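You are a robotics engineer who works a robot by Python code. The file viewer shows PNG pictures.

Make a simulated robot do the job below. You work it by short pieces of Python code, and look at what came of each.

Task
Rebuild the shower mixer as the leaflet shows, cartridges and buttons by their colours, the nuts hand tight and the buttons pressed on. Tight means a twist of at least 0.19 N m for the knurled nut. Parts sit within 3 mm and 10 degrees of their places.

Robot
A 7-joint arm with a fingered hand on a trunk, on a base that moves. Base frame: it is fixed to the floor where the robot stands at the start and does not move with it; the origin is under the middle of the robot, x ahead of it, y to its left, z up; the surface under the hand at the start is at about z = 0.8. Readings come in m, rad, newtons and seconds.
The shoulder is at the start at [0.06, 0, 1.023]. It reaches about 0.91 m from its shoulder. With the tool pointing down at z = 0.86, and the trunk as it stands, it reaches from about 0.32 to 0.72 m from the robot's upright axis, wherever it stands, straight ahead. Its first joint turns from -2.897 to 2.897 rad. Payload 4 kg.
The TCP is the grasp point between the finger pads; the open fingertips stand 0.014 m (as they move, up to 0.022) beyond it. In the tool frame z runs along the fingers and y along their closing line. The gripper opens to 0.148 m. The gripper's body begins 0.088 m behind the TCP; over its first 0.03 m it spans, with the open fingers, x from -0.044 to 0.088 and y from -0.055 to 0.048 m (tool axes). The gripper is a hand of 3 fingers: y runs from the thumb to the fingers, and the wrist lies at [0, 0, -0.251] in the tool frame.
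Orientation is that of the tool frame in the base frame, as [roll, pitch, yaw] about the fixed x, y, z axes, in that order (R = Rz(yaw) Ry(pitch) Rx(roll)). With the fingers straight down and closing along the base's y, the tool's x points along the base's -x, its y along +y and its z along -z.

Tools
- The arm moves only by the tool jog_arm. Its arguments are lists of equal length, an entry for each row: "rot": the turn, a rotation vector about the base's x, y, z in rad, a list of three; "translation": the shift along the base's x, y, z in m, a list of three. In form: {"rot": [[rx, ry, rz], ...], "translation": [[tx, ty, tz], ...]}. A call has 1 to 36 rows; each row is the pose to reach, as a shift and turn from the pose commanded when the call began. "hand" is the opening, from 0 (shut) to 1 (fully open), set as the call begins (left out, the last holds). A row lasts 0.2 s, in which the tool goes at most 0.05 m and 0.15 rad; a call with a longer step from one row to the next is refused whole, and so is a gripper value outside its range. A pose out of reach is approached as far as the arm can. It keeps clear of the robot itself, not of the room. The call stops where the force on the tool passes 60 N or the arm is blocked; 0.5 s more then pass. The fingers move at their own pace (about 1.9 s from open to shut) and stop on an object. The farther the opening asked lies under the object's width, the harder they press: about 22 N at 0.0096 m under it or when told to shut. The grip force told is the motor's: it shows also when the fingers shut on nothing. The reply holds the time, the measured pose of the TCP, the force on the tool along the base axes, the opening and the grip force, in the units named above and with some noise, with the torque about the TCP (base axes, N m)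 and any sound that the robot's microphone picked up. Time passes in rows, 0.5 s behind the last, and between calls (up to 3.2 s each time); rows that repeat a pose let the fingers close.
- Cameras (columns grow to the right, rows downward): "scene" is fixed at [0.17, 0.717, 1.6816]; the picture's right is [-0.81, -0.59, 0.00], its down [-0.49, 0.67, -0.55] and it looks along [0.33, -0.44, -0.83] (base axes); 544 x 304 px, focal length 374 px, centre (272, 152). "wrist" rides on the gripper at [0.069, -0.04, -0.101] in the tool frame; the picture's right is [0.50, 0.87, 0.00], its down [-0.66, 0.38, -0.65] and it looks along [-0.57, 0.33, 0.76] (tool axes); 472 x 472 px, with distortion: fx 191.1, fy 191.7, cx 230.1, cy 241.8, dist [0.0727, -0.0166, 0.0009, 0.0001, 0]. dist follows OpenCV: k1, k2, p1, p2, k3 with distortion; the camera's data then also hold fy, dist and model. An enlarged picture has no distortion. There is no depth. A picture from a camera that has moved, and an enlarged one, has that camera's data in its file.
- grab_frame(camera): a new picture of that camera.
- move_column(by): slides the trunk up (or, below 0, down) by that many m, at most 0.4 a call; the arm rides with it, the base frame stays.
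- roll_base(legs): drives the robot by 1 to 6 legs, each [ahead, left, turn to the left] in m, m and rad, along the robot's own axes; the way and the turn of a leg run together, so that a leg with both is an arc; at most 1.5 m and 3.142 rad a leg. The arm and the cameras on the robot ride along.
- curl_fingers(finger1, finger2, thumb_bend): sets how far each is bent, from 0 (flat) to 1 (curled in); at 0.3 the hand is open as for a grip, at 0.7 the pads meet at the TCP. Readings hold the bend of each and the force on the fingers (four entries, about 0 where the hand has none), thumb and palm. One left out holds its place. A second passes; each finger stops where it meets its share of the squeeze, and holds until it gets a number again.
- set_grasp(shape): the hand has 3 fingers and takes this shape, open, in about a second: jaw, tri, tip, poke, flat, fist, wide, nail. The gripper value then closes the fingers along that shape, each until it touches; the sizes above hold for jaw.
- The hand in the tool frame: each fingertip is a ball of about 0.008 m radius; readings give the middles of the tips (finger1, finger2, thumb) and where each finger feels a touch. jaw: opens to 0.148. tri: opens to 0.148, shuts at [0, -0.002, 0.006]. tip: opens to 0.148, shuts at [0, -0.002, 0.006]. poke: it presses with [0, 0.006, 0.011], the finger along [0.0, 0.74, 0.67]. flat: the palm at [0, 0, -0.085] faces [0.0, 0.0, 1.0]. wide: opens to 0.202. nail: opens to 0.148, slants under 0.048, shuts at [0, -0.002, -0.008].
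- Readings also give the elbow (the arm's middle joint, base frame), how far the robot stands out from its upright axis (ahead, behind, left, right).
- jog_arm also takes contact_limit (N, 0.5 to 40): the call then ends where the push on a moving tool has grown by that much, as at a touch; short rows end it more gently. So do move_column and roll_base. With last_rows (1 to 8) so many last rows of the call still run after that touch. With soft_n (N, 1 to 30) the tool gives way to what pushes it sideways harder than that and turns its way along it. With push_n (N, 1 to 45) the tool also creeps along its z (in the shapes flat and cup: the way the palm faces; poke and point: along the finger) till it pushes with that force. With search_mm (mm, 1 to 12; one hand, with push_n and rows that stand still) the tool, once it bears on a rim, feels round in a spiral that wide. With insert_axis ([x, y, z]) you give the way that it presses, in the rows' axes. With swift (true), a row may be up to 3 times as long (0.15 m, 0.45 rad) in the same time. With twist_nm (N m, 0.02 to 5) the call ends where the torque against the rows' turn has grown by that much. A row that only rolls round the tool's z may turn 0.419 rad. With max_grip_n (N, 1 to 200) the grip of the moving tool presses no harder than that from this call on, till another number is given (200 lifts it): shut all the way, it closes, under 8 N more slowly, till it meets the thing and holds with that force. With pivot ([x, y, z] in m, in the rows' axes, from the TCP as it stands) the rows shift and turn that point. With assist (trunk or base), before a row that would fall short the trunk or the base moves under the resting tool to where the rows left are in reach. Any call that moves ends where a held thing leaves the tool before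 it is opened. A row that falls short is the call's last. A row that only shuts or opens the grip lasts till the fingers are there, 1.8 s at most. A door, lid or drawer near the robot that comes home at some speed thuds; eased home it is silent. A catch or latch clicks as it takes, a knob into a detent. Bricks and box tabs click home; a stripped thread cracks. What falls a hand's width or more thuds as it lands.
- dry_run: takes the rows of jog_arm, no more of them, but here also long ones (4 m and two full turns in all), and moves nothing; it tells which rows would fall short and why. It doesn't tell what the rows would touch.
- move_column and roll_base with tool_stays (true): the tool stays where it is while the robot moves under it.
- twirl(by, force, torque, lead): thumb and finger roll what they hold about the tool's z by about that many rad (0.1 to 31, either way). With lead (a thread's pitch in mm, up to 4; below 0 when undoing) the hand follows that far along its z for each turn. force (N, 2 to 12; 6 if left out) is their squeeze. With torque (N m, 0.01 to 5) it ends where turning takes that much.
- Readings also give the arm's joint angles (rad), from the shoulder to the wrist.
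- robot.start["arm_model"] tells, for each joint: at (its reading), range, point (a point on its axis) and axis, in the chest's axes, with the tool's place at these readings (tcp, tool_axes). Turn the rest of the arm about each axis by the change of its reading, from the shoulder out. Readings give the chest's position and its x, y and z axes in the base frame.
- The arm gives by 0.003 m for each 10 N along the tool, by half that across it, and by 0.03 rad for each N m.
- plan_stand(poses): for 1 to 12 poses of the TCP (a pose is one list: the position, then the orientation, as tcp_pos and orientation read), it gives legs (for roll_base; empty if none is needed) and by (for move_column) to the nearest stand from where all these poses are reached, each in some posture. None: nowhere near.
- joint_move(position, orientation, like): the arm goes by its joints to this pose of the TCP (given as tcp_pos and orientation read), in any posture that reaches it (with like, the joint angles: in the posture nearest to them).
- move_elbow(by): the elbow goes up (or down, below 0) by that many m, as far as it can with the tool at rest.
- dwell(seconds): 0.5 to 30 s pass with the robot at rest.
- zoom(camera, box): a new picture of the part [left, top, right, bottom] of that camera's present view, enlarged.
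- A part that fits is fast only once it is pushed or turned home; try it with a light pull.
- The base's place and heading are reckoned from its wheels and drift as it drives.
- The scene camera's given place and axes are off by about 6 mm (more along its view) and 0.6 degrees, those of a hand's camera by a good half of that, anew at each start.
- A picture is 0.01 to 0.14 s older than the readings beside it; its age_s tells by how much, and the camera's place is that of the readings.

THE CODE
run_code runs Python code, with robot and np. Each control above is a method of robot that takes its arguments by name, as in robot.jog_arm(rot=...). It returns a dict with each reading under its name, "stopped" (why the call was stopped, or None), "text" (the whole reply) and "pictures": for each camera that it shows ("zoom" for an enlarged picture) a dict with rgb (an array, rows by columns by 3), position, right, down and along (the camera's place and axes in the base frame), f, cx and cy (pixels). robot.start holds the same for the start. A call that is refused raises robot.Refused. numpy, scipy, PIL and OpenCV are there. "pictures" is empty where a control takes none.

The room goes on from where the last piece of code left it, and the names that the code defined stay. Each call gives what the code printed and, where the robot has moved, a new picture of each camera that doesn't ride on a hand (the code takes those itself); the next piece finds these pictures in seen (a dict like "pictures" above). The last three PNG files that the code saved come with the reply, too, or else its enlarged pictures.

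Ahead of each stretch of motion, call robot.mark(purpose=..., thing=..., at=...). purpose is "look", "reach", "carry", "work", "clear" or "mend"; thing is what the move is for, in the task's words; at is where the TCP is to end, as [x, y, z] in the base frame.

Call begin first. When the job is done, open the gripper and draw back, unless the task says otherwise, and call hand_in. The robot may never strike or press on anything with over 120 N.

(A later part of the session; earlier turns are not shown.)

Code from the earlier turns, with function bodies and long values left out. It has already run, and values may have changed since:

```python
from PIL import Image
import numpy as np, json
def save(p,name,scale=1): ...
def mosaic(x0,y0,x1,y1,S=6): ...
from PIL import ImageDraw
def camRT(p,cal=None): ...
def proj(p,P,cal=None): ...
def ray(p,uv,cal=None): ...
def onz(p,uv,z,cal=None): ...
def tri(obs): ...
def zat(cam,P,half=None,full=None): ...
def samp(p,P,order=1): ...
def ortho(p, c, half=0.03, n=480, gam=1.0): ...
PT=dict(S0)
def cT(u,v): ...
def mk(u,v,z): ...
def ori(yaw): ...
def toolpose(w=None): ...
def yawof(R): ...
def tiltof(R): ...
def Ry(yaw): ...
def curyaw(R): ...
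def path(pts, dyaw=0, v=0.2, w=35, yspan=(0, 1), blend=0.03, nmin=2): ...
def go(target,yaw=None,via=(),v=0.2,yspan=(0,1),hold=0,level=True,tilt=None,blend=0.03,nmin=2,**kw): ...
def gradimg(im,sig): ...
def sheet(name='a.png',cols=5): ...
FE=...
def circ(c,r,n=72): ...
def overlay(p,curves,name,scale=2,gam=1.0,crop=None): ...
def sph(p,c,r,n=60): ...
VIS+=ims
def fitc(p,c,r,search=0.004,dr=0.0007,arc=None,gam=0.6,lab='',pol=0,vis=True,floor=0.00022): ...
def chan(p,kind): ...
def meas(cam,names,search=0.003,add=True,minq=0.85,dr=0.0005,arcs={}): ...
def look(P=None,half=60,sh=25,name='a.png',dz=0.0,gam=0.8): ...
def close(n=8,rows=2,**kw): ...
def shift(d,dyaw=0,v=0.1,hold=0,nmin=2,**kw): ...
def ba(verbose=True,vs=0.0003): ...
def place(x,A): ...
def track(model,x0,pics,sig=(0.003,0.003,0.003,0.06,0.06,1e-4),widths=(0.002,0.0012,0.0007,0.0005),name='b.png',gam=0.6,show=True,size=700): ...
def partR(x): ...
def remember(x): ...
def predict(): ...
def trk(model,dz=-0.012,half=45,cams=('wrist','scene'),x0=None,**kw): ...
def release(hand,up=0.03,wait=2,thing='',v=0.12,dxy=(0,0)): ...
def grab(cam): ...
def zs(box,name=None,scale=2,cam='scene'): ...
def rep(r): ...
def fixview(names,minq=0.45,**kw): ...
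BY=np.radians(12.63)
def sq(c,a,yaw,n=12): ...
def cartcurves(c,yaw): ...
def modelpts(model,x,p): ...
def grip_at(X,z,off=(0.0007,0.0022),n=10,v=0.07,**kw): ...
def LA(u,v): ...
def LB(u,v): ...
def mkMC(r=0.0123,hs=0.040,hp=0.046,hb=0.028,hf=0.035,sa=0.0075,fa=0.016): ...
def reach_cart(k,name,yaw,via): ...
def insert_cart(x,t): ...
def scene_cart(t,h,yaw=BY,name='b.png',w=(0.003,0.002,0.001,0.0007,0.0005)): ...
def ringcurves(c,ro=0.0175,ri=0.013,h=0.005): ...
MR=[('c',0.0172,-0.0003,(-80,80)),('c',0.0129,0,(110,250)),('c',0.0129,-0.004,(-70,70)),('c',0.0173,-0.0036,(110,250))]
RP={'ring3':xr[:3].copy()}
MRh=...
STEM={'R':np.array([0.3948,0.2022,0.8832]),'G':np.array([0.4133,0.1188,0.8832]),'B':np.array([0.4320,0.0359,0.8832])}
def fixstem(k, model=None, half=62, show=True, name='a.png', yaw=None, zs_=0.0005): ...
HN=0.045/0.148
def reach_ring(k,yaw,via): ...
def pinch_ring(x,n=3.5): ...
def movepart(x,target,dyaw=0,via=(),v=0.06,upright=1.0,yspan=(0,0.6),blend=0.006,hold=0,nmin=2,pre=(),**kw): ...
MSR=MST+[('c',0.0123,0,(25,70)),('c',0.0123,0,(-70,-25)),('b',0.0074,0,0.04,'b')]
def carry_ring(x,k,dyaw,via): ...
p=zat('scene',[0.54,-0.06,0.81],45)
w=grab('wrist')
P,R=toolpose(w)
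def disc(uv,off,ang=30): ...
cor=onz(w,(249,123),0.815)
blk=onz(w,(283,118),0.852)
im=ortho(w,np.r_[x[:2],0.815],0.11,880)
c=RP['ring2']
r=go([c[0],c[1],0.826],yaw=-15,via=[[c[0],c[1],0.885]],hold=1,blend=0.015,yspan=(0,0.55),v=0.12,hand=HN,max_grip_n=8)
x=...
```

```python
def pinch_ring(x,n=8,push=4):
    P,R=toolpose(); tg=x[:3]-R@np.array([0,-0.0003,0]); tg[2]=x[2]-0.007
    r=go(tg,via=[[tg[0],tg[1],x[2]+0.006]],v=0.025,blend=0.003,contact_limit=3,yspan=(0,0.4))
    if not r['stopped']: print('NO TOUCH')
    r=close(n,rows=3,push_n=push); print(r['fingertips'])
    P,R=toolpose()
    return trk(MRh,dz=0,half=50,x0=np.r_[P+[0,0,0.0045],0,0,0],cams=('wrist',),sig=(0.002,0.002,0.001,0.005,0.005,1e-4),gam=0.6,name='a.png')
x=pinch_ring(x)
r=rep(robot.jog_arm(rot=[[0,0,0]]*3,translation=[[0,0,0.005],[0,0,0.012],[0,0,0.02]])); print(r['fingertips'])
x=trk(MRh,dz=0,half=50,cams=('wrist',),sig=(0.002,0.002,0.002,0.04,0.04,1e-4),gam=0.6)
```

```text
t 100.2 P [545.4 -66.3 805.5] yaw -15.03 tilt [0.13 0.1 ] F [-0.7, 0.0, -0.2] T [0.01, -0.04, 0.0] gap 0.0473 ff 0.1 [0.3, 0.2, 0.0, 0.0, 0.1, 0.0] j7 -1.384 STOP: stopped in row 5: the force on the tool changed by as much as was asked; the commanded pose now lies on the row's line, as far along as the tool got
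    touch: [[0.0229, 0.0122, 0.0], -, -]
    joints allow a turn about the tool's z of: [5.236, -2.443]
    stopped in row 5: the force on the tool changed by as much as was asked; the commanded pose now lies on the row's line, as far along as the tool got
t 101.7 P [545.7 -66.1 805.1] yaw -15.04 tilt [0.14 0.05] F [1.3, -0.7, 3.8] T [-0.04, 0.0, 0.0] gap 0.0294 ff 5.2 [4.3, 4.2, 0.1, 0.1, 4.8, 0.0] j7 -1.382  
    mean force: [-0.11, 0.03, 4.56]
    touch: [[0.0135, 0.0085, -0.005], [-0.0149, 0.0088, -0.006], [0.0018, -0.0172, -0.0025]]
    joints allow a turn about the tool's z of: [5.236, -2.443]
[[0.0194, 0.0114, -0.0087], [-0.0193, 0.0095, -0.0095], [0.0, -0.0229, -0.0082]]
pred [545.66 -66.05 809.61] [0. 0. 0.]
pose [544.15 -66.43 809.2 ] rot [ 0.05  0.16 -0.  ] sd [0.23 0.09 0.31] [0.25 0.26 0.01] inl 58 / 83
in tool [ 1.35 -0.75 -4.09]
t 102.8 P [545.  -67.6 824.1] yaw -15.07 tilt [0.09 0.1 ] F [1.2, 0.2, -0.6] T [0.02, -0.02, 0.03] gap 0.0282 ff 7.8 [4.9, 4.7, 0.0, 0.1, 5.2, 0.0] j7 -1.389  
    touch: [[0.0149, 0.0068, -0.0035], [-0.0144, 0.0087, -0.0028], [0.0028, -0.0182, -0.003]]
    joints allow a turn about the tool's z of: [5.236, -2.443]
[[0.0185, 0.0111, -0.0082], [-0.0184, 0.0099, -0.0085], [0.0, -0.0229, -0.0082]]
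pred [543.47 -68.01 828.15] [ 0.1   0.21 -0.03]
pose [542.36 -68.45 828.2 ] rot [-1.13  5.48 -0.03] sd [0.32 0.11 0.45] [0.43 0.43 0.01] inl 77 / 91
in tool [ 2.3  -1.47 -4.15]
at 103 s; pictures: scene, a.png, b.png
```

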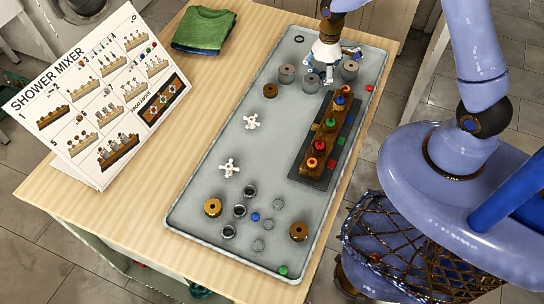

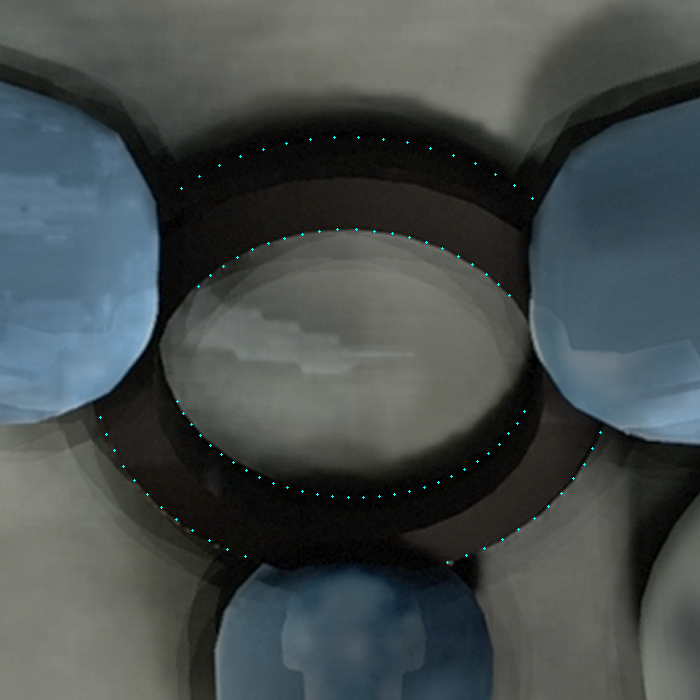

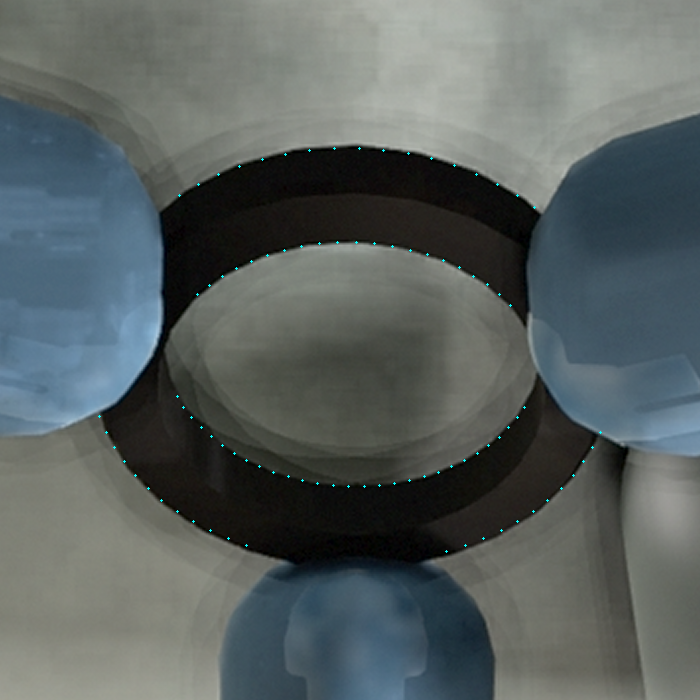

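```python
r=rep(robot.dwell(seconds=1.2)); print(r['fingertips'])
x=trk(MRh,dz=0,half=50,cams=('wrist',),sig=(0.002,0.002,0.002,0.04,0.04,1e-4),gam=0.6)
```

```text
t 104.0 P [544.9 -67.6 823.9] yaw -15.07 tilt [0.07 0.09] F [-0.3, 0.3, 0.9] T [0.01, -0.01, 0.01] gap 0.0282 ff 7.8 [5.5, 5.7, 0.0, 0.0, 6.0, 0.1] j7 -1.389  
    mean force: [0.27, 0.06, 0.18]
    touch: [[0.0148, 0.006, -0.0025], [-0.0142, 0.0092, -0.0018], [0.0029, -0.018, -0.0016]]
[[0.0185, 0.0111, -0.0082], [-0.0184, 0.0099, -0.0085], [0.0, -0.0229, -0.0082]]
pred [542.33 -68.46 828.07] [-1.13  5.5  -0.03]
pose [542.16 -68.42 828.34] rot [-1.74  5.79 -0.03] sd [0.35 0.11 0.49] [0.43 0.44 0.01] inl 78 / 89
in tool [ 2.49 -1.47 -4.41]
at 104 s; pictures: scene, b.png
```

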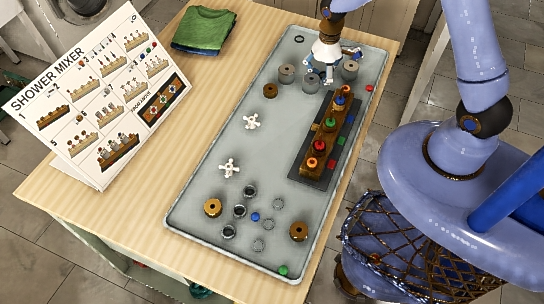

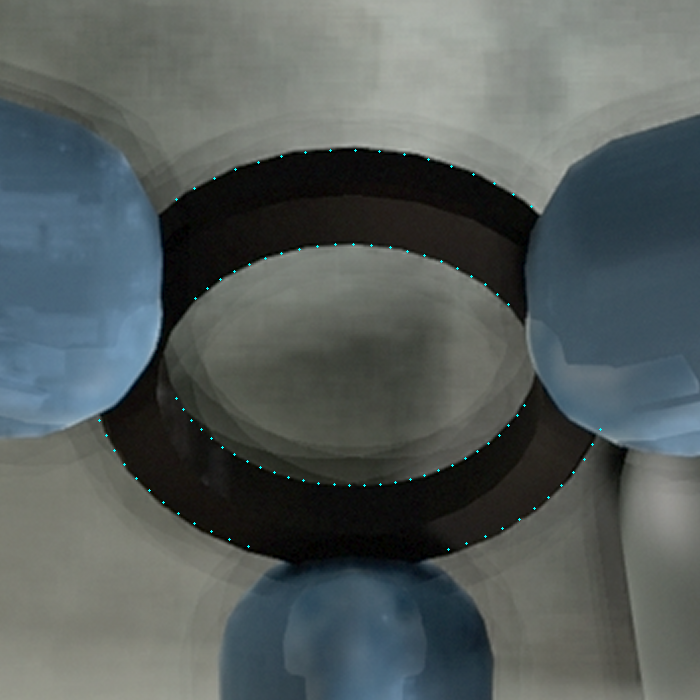

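```python
def carry_ring(x,k,dyaw,via,pre=(0.005,0.013),up=0.6):
    t=STEM[k]; robot.mark(purpose='carry',thing='rubber ring',at=[t[0],t[1],0.876])
    r=movepart(x,t+[0,0,0.012],dyaw=dyaw,via=list(via)+[np.r_[t[:2],0.951]],v=0.16,blend=0.014,yspan=(0.2,0.75),hold=1,upright=up,pre=pre)
    if r['stopped']: return None
    fixstem(k,MSR)
    x=trk(MRh,dz=0,half=50,sig=(0.002,0.002,0.002,0.04,0.04,1e-4),widths=(0.003,0.002,0.0012,0.0007,0.0005),gam=0.6); print((x[:3]-t)*1000); return x
x[:3]+=toolpose()[1]@(np.array([-0.57,0.33,0.76])*0.002); remember(x)
x=carry_ring(x,'G',20,[[0.544,-0.067,0.90],[0.51,-0.02,0.950]],pre=())
```

```text
t 106.8 P [417.1 121.3 891.5] yaw 4.79 tilt [2.72 2.24] F [-0.4, 0.2, 0.7] T [0.01, 0.03, -0.01] gap 0.028 ff 8.2 [6.3, 5.6, 0.0, 0.0, 6.3, 0.1] j7 -1.258  
    touch: [[0.0163, 0.0043, -0.0018], [-0.0127, 0.0091, -0.0009], [0.0022, -0.0176, -0.0023]]
    joints allow a turn about the tool's z of: [4.363, -1.745]
pose [412.6  118.95 883.76] rot [1.00e-02 1.00e-01 1.12e+01] sd [0.26 0.18 0.27] [0.11 0.13 0.79] inl 111 / 139
VOFF [ 0.7  -0.15 -0.56]
pred [416.37 120.13 893.72] [-1.47  2.18 19.84]
pose [416.1  120.32 893.19] rot [-2.34 -1.63 19.84] sd [0.11 0.07 0.11] [0.4  0.45 0.01] inl 78 / 114
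in tool [ 1.62 -0.61 -2.37]
[2.80478882 1.52175034 9.98842582]
at 107 s; pictures: scene, a.png, b.png
```

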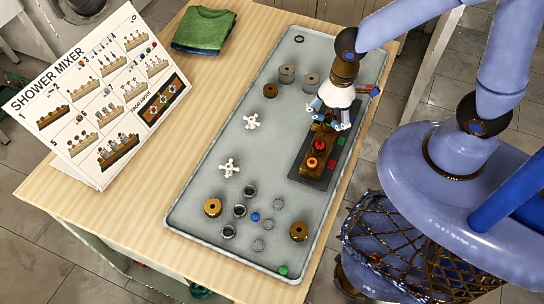

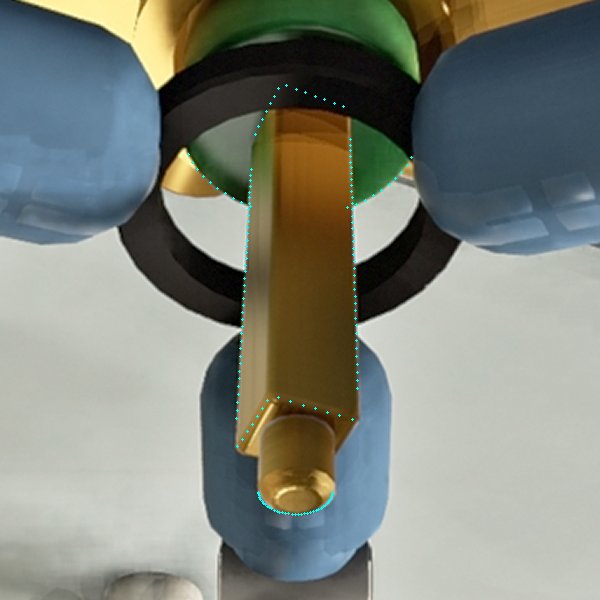

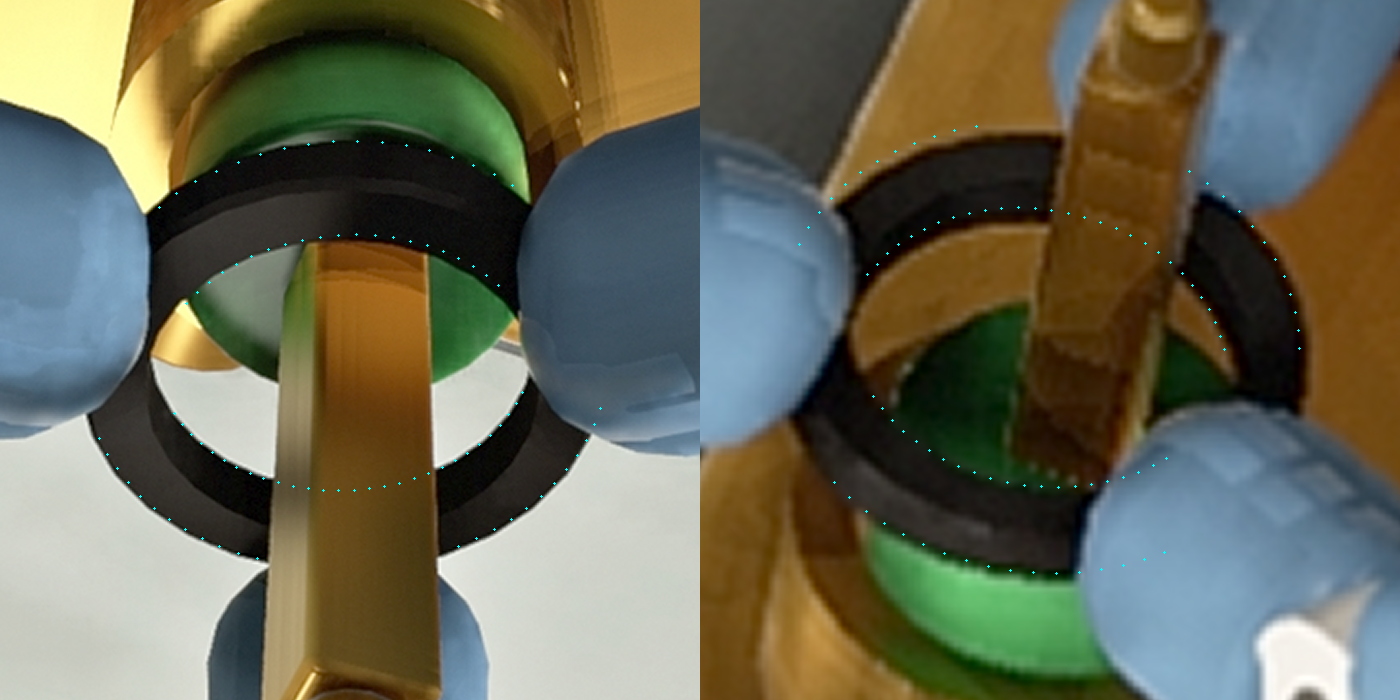

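```python
t=STEM['G']
MRh=[('c',0.0173,-0.0003,(-80,-25)),('c',0.0173,-0.0003,(25,80)),('c',0.013,0,(130,230)),('c',0.013,-0.004,(-70,-20)),('c',0.013,-0.004,(20,70)),('c',0.0174,-0.0036,(140,220))]
x0=x.copy(); x0[3:5]=np.radians([3,0]); x0[2]-=0.0005
x=trk(MRh,dz=0,half=50,x0=x0,sig=(0.002,0.002,0.002,0.1,0.1,1e-4),widths=(0.0015,0.0012,0.001,0.0007,0.0005),gam=0.6); print((x[:3]-t)*1000)
```

```text
pred [416.1  120.32 892.69] [ 3.    0.   19.84]
pose [416.35 120.33 893.06] rot [-2.31 -1.04 19.84] sd [0.11 0.06 0.1 ] [0.38 0.44 0.01] inl 82 / 118
in tool [ 1.39 -0.63 -2.23]
[3.04861365 1.52539628 9.85907558]
at 107 s; pictures: b.png
```

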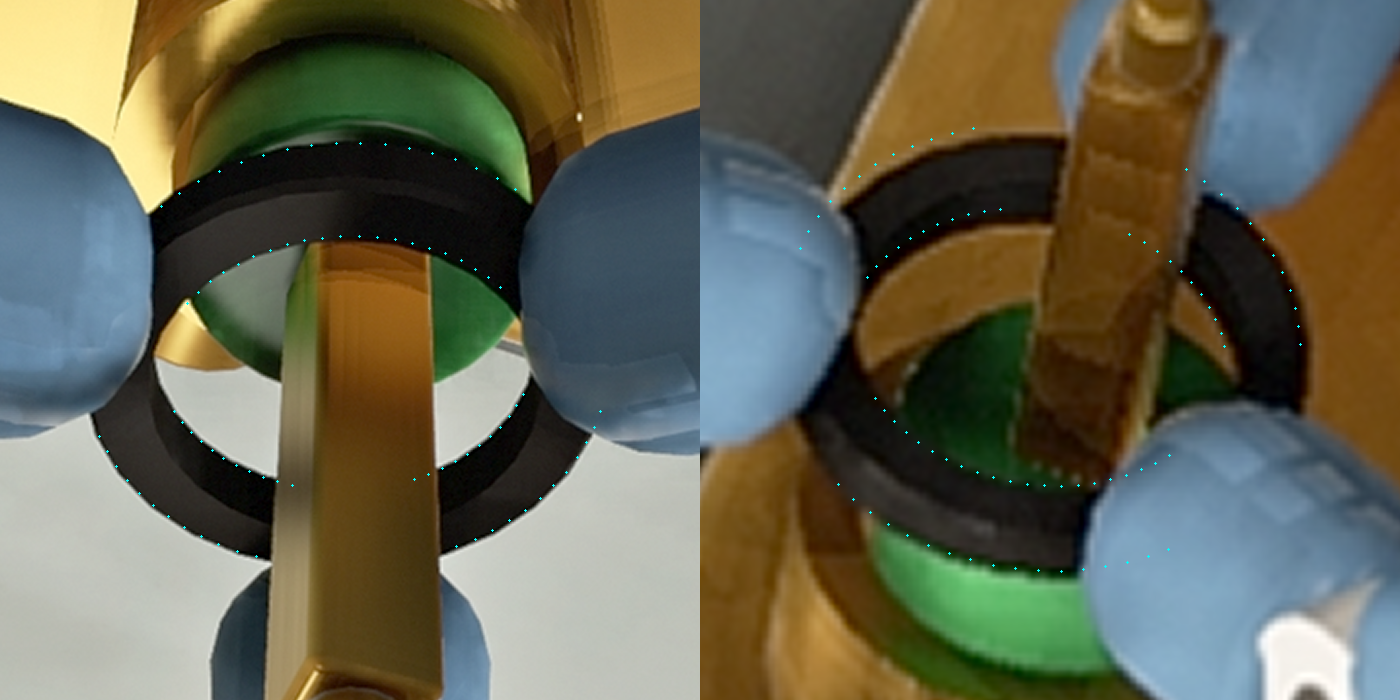

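```python
ps=zat('scene',x[:3]); pw=zat('wrist',x[:3],50)
MRs=[('c',0.0173,-0.0003,(-85,-15)),('c',0.0173,-0.0003,(5,60)),('c',0.013,0,(120,215)),('c',0.013,-0.004,(-80,-20)),('c',0.013,-0.004,(10,80)),('c',0.0174,-0.0036,(115,200))]
for tl in ([5,3],[0,6],[6,-3]):
    x0=x.copy(); x0[3:5]=np.radians(tl); x0[2]-=0.0008
    xs=track(MRs,x0,[ps],sig=(0.002,0.002,0.001,0.2,0.2,1e-4),widths=(0.0015,0.0012,0.001,0.0007,0.0005),name='a.png')
VIS.append(Image.fromarray(ortho(ps,x[:3],0.025,700,0.6))); VIS.append(Image.fromarray(ortho(pw,x[:3],0.025,700,0.6))); sheet('b.png')
```

```text
pose [415.9  120.16 892.45] rot [-1.34  0.82 19.84] sd [0.33 0.7  0.92] [0.59 1.01 0.01] inl 67 / 70
pose [415.87 120.15 892.44] rot [-1.22  0.77 19.84] sd [0.33 0.7  0.92] [0.61 1.03 0.01] inl 66 / 68
pose [415.83 120.1  892.43] rot [-1.06  0.16 19.84] sd [0.33 0.7  0.92] [0.58 0.97 0.01] inl 68 / 71
at 107 s; pictures: a.png, b.png
```

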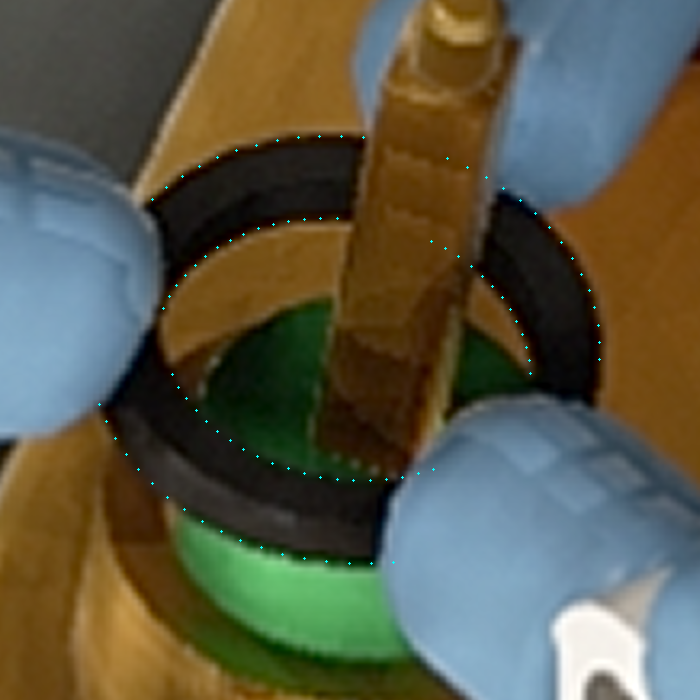

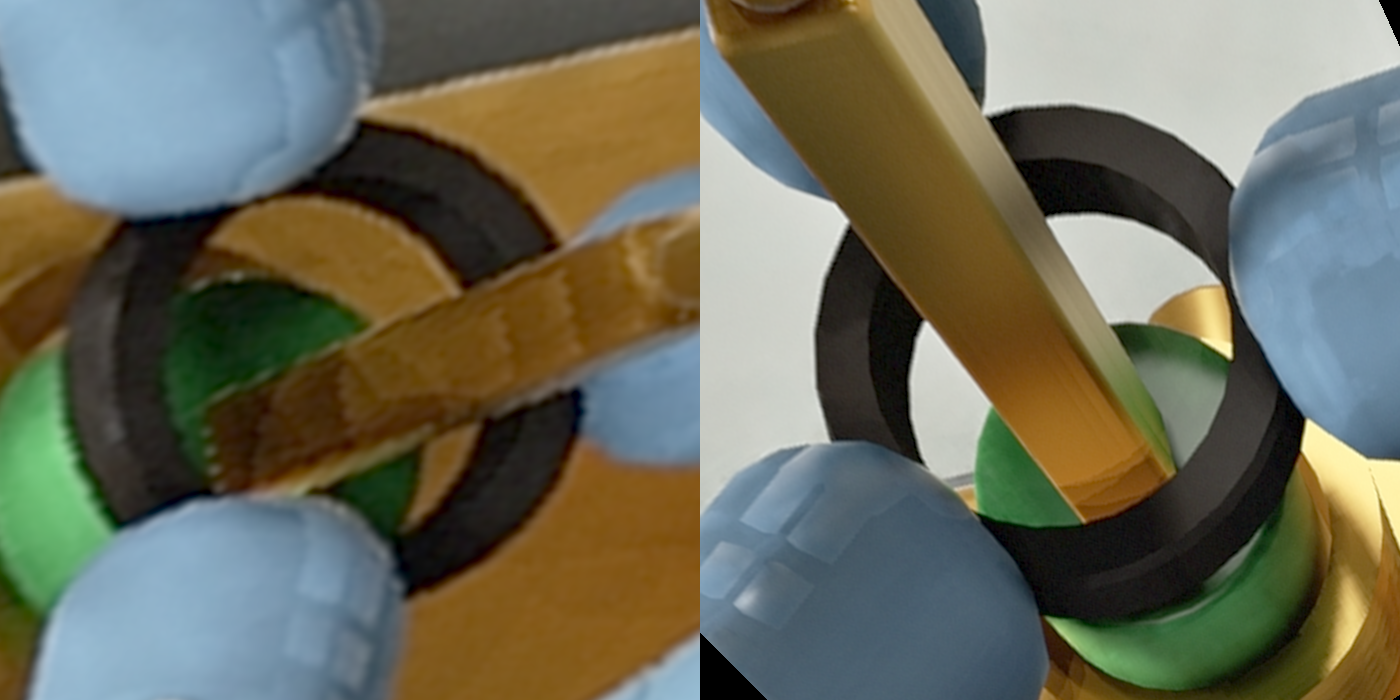

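```python
x=np.r_[(xs[:3]+x[:3])/2,0,0,0]
r=movepart(x,np.r_[t[:2],0.8755],via=[np.r_[t[:2],0.889]],v=0.025,contact_limit=2.5,upright=0,blend=0.001); print(r['fingertips'])
_=look(P=t,half=60,sh=30,name='c.png',gam=0.6)
```

```text
t 108.5 P [412.7 120.2 876.4] yaw 4.84 tilt [2.69 2.26] F [0.6, 0.6, 1.8] T [0.0, 0.04, -0.02] gap 0.0284 ff 8.2 [7.5, 5.0, 0.0, 0.1, 7.3, 0.0] j7 -1.244 STOP: stopped in row 4: the force on the tool changed by as much as was asked; the commanded pose now lies on the row's line, as far along as the tool got
    touch: [[0.0159, 0.005, -0.003], [-0.013, 0.0087, 0.0001], [0.0023, -0.0188, -0.0019]]
    joints allow a turn about the tool's z of: [4.363, -2.793]
    stopped in row 4: the force on the tool changed by as much as was asked; the commanded pose now lies on the row's line, as far along as the tool got
[[0.0191, 0.01, -0.0088], [-0.0182, 0.0104, -0.0088], [-0.0004, -0.0239, -0.0081]]
at 108 s; pictures: scene, c.png
```

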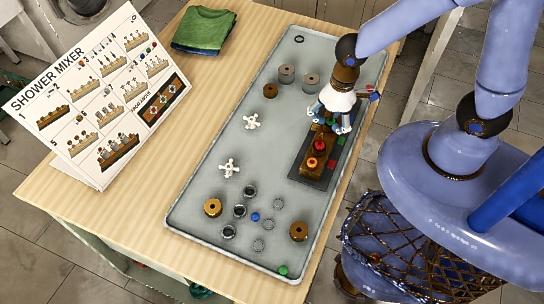

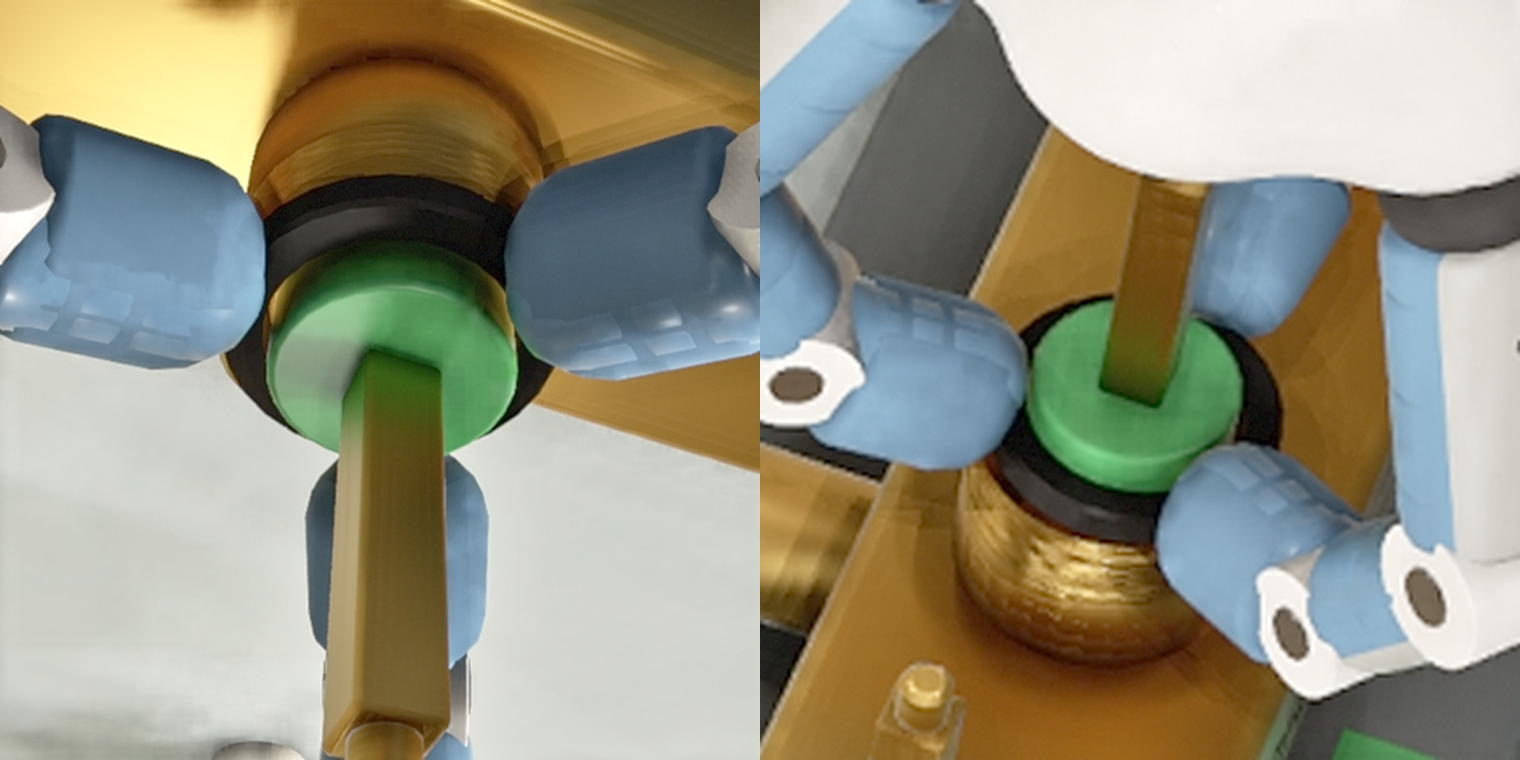

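```python
r=release(HN,0.07,thing='rubber ring',v=0.15)
c=RP['ring1']; ps=zat('scene',c,45)
def ortho_r(p,c,half,n,rot=BY,gam=0.8):
    a=(np.arange(n)+.5)/n*2*half-half; U=-a[:,None]+0*a[None,:]; V=-a[None,:]+0*a[:,None]
    Pq=np.stack([c[0]+U*np.cos(rot)-V*np.sin(rot),c[1]+U*np.sin(rot)+V*np.cos(rot),np.full((n,n),c[2])],-1)
    im=Image.fromarray((255*(np.clip(samp(p,Pq,3),0,255)/255)**gam).astype(np.uint8)); d=ImageDraw.Draw(im)
    for k in np.arange(-half,half+1e-6,0.01):
        q=(k+half)/(2*half)*n
        d.line([(q,n/2-4),(q,n/2+4)],fill=(255,0,0)); d.line([(n/2-4,q),(n/2+4,q)],fill=(255,0,0))
    return im
VIS.append(ortho_r(ps,np.r_[c[:2],0.8135],0.08,800)); VIS.append(ortho_r(PT,np.r_[c[:2],0.804],0.08,800)); sheet('a.png')
```

```text
t 110.7 P [414.  119.7 945.2] yaw 4.79 tilt [2.93 2.27] F [0.2, 0.7, 1.0] T [0.02, -0.02, 0.02] gap 0.0471 ff 0.2 [0.1, 0.0, 0.0, 0.0, 0.0, 0.1] j7 -1.321  
    joints allow a turn about the tool's z of: [4.189, -1.571]
at 111 s; pictures: scene, a.png
```

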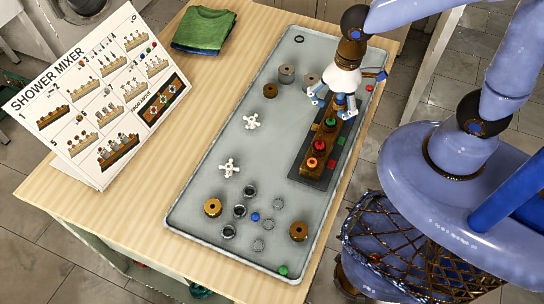

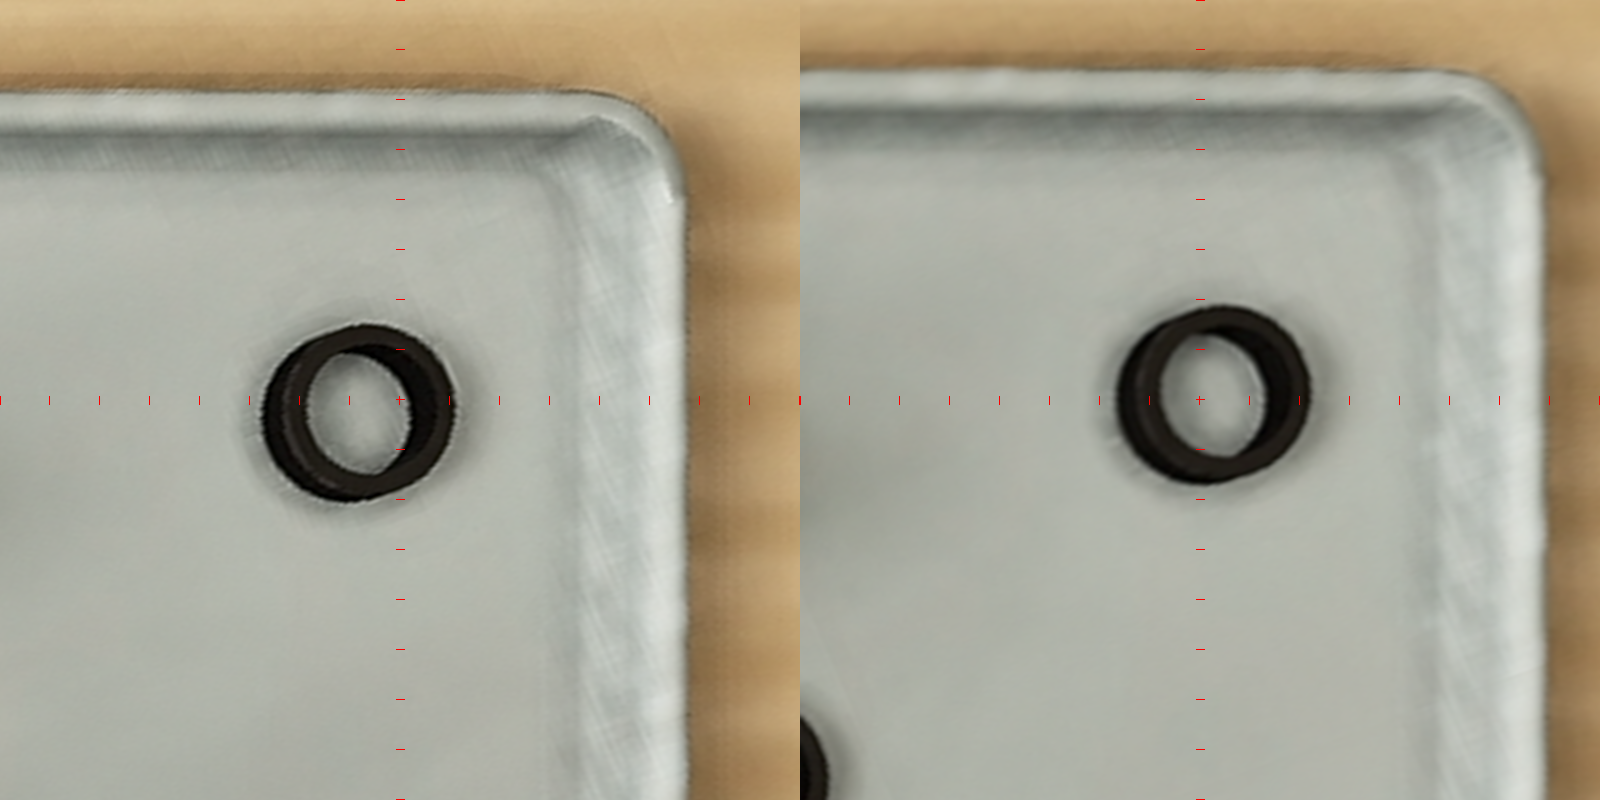

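```python
c=RP['ring1']; robot.mark(purpose='reach',thing='rubber ring',at=[c[0],c[1],0.805])
r=go([c[0],c[1],0.827],yaw=-60,via=[[0.53,0.0,0.947],[c[0],c[1],0.875]],hold=1,blend=0.04,yspan=(0.1,0.8),hand=0.038/0.148); print(r['fingertips'])
x=trk(MR,dz=0,half=50,x0=np.r_[c,0,0,0],cams=('wrist',),sig=(0.003,0.003,0.0007,0.002,0.002,1e-4),widths=(0.003,0.002,0.001,0.0005),gam=0.6)
save(grab('wrist'),'a.png',2); save(zat('scene',STEM['G'],25),'c.png',2)
```

```text
t 114.1 P [ 713.2 -184.4  829.7] yaw -59.95 tilt [-0.25 -0.01] F [0.2, 0.5, 0.2] T [0.03, 0.0, -0.04] gap 0.037 ff 0.0 [0.0, 0.0, 0.0, 0.0, 0.0, 0.0] j7 -0.826  
    joints allow a turn about the tool's z of: [4.014, -2.443]
[[0.0227, 0.0129, -0.0083], [-0.0236, 0.0125, -0.0081], [-0.0003, -0.0269, -0.0078]]
pred [ 713.32 -182.52  808.37] [0. 0. 0.]
pose [ 713.21 -182.78  808.97] rot [ 0.02  0.02 -0.  ] sd [0.13 0.09 0.25] [0.11 0.11 0.01] inl 105 / 116
in tool [ 1.32  0.9  20.73]
at 114 s; pictures: scene, b.png, a.png, c.png
```

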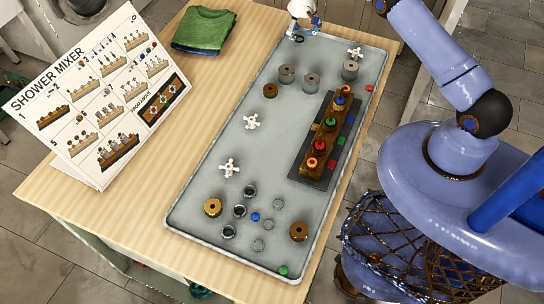

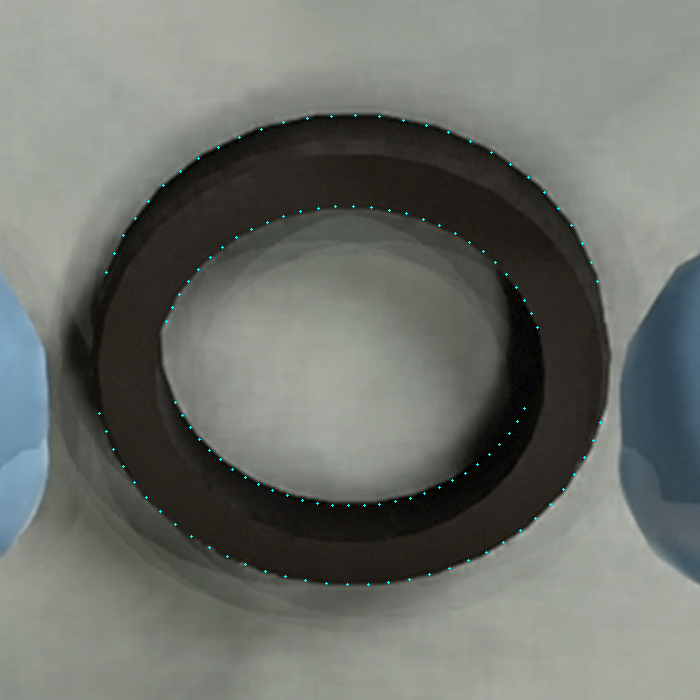

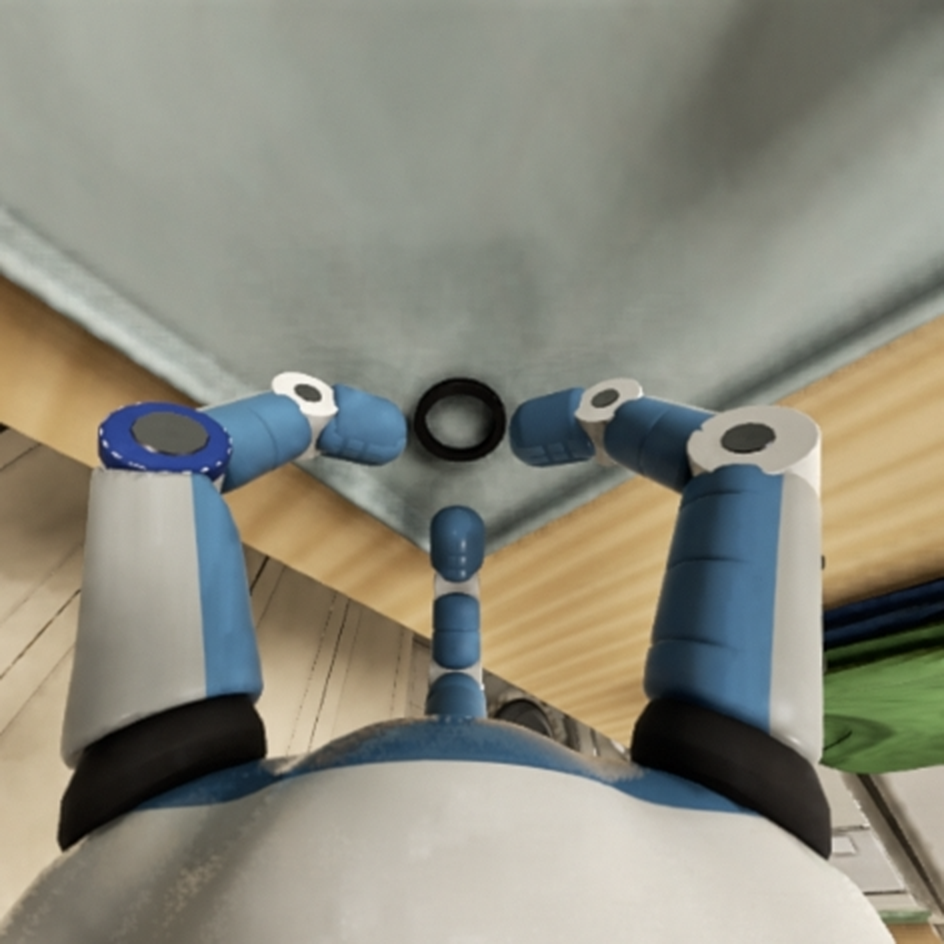

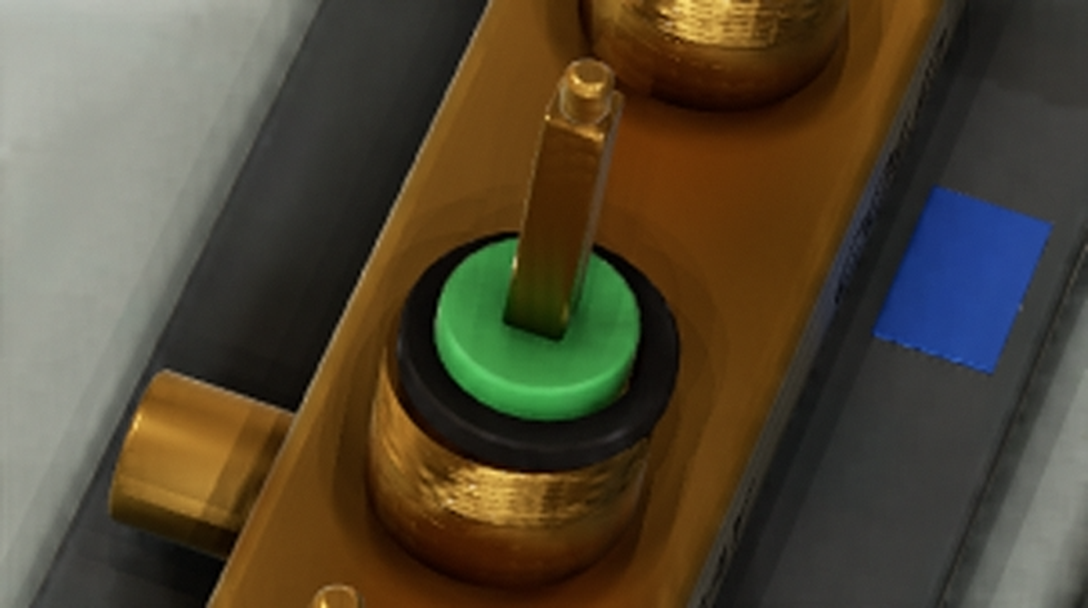

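```python
x=pinch_ring(x)
```

```text
t 116.0 P [ 712.8 -181.3  804.5] yaw -59.93 tilt [-0.17 -0.08] F [0.0, -0.4, 1.8] T [0.0, 0.01, 0.01] gap 0.0375 ff 0.1 [0.7, 0.6, 0.0, 0.0, 0.1, 0.1] j7 -0.822 STOP: stopped in row 6: the force on the tool changed by as much as was asked; the commanded pose now lies on the row's line, as far along as the tool got
    touch: [[0.018, 0.0124, 0.0002], [-0.0181, 0.0122, 0.0006], -]
    joints allow a turn about the tool's z of: [4.014, -2.443]
    stopped in row 6: the force on the tool changed by as much as was asked; the commanded pose now lies on the row's line, as far along as the tool got
t 117.3 P [ 713.7 -183.   804.2] yaw -59.93 tilt [-0.1  -0.08] F [-1.2, -0.3, 3.6] T [-0.02, 0.02, 0.05] gap 0.0299 ff 5.4 [3.1, 4.8, 0.0, 0.0, 4.4, 0.1] j7 -0.82  
    mean force: [0.09, 0.28, 2.71]
    touch: [[0.0128, 0.0095, -0.0063], [-0.0149, 0.0088, -0.0051], [-0.0025, -0.018, -0.0022]]
    joints allow a turn about the tool's z of: [4.014, -2.443]
[[0.0185, 0.0099, -0.0086], [-0.0196, 0.0109, -0.0089], [0.0003, -0.0226, -0.009]]
pred [ 713.67 -182.98  808.74] [0. 0. 0.]
pose [ 713.45 -183.98  808.74] rot [0.07 0.11 0.  ] sd [0.2  0.14 0.3 ] [0.26 0.27 0.01] inl 47 / 78
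in tool [-0.76 -0.7  -4.5 ]
at 117 s; pictures: scene, a.png
```

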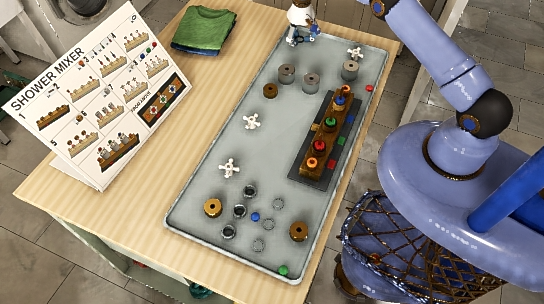

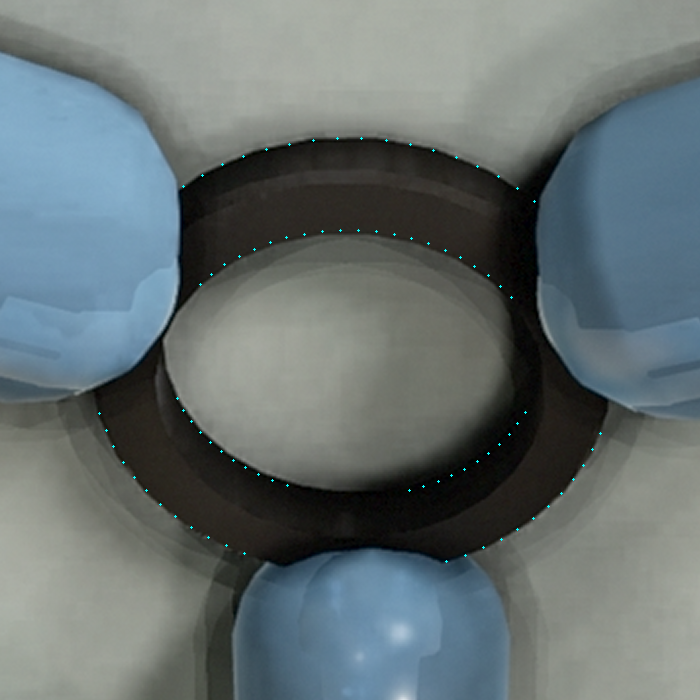

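```python
t=STEM['B']; robot.mark(purpose='carry',thing='rubber ring',at=[t[0],t[1],0.876])
r=rep(robot.jog_arm(rot=[[0,0,0]]*6,translation=[[0,0,0],[0,0,0],[0,0,0.004],[0,0,0.01],[0,0,0.018],[0,0,0.026]])); print(r['fingertips'])
x=trk(MRh,dz=0,half=50,cams=('wrist',),sig=(0.002,0.002,0.002,0.04,0.04,1e-4),gam=0.6)
```

```text
t 118.9 P [ 713.8 -184.   828.5] yaw -59.95 tilt [-0.14 -0.16] F [-0.3, -0.8, 0.1] T [-0.02, 0.03, -0.03] gap 0.0292 ff 5.3 [2.4, 3.3, 0.0, 0.0, 3.2, 0.0] j7 -0.82  
    touch: [[0.0134, 0.0088, -0.0054], [-0.0154, 0.0078, -0.0057], [-0.0026, -0.0183, -0.0036]]
    joints allow a turn about the tool's z of: [4.014, -2.443]
[[0.0185, 0.0099, -0.0086], [-0.0191, 0.0107, -0.008], [-0.0006, -0.0233, -0.0083]]
pred [ 713.56 -185.03  833.04] [-0.01  0.16 -0.02]
pose [ 713.14 -184.85  833.01] rot [ 1.31  2.79 -0.02] sd [0.31 0.2  0.47] [0.47 0.49 0.01] inl 73 / 84
in tool [-0.39 -0.97 -4.47]
at 119 s; pictures: scene, b.png
```

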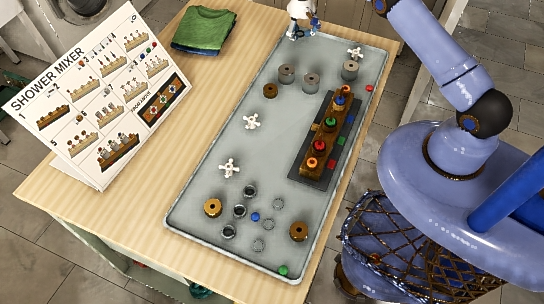

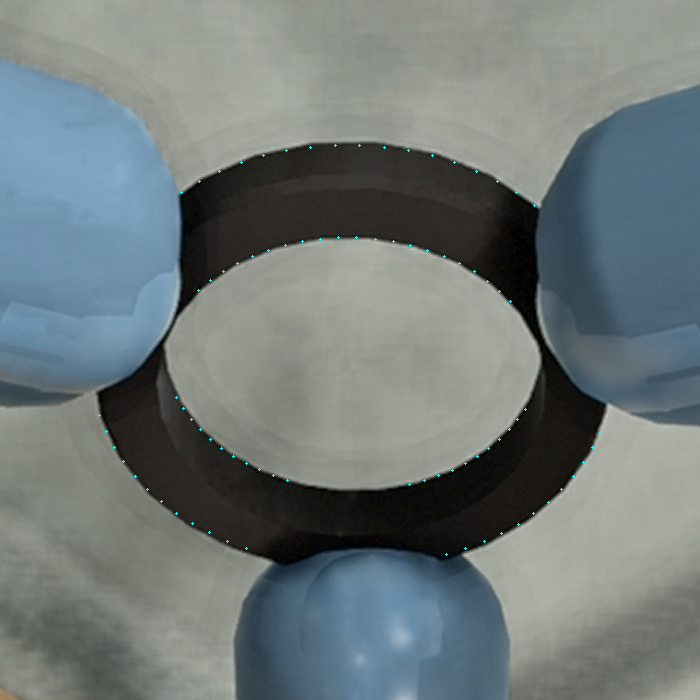

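```python
r=close(9,rows=4); print(r['fingertips'])
x=trk(MRh,dz=0,half=50,cams=('wrist',),sig=(0.002,0.002,0.002,0.04,0.04,1e-4),gam=0.6)
```

```text
t 119.8 P [ 713.9 -184.   828.8] yaw -59.95 tilt [-0.13 -0.16] F [-0.6, 0.3, -0.2] T [0.02, 0.0, -0.02] gap 0.0292 ff 4.5 [3.0, 3.7, 0.1, 0.0, 3.0, 0.0] j7 -0.82  
    mean force: [-0.06, -0.06, -0.14]
    touch: [[0.0133, 0.0088, -0.0051], [-0.016, 0.0068, -0.0042], [-0.0031, -0.017, -0.0038]]
    joints allow a turn about the tool's z of: [4.014, -2.443]
[[0.0192, 0.0105, -0.009], [-0.019, 0.0105, -0.009], [-0.0006, -0.0233, -0.0083]]
pred [ 713.27 -184.85  833.23] [ 1.31  2.77 -0.02]
pose [ 713.09 -184.56  833.34] rot [ 0.57  2.26 -0.02] sd [0.3  0.2  0.47] [0.46 0.49 0.01] inl 74 / 84
in tool [-0.05 -0.97 -4.58]
at 120 s; pictures: scene, b.png
```

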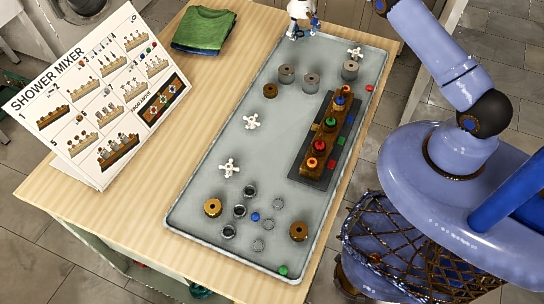

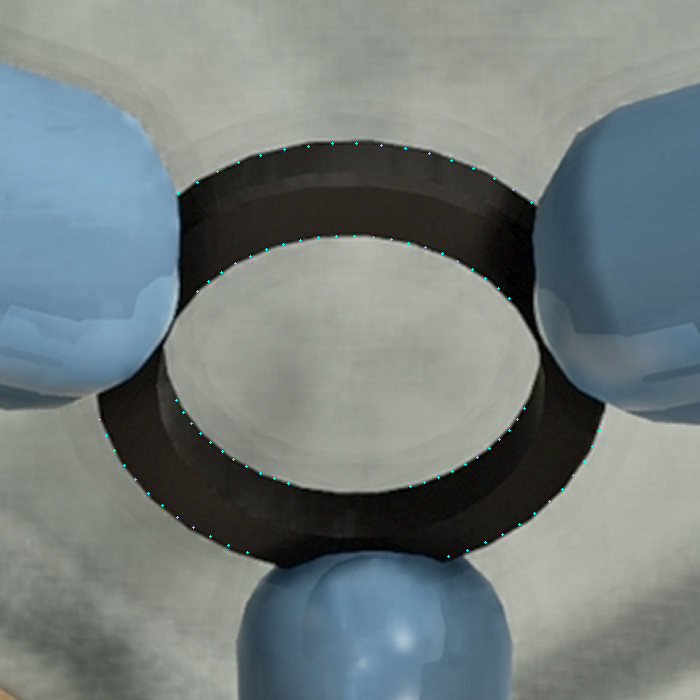

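```python
x[:3]+=toolpose()[1]@(np.array([-0.57,0.33,0.76])*0.001); remember(x)
x=carry_ring(x,'B',62,[[0.69,-0.165,0.872],[0.585,-0.085,0.885],[0.505,-0.02,0.950]],pre=(),up=0.4)
```

```text
t 123.8 P [428.5  38.4 889.8] yaw 2.14 tilt [0.71 0.71] F [-0.5, -0.1, 0.4] T [0.02, -0.01, -0.01] gap 0.0282 ff 9.4 [5.8, 7.2, 0.0, 0.0, 6.6, 0.1] j7 -1.452  
    touch: [[0.0132, 0.0095, -0.0014], [-0.0171, 0.0062, -0.0023], [-0.0038, -0.0189, -0.002]]
    joints allow a turn about the tool's z of: [4.538, -1.571]
pose [431.47  35.23 883.38] rot [-0.06 -0.07 11.09] sd [0.29 0.15 0.28] [0.1  0.13 0.67] inl 123 / 141
VOFF [ 0.53  0.67 -0.18]
pred [429.63  38.41 893.43] [-0.82  0.94 62.07]
pose [430.12  38.75 892.17] rot [-2.8  -1.72 62.07] sd [0.1  0.06 0.11] [0.38 0.4  0.01] inl 105 / 129
in tool [-1.1  -0.34 -2.55]
[-1.88157235  2.85426529  8.97370037]
at 124 s; pictures: scene, a.png, b.png
```

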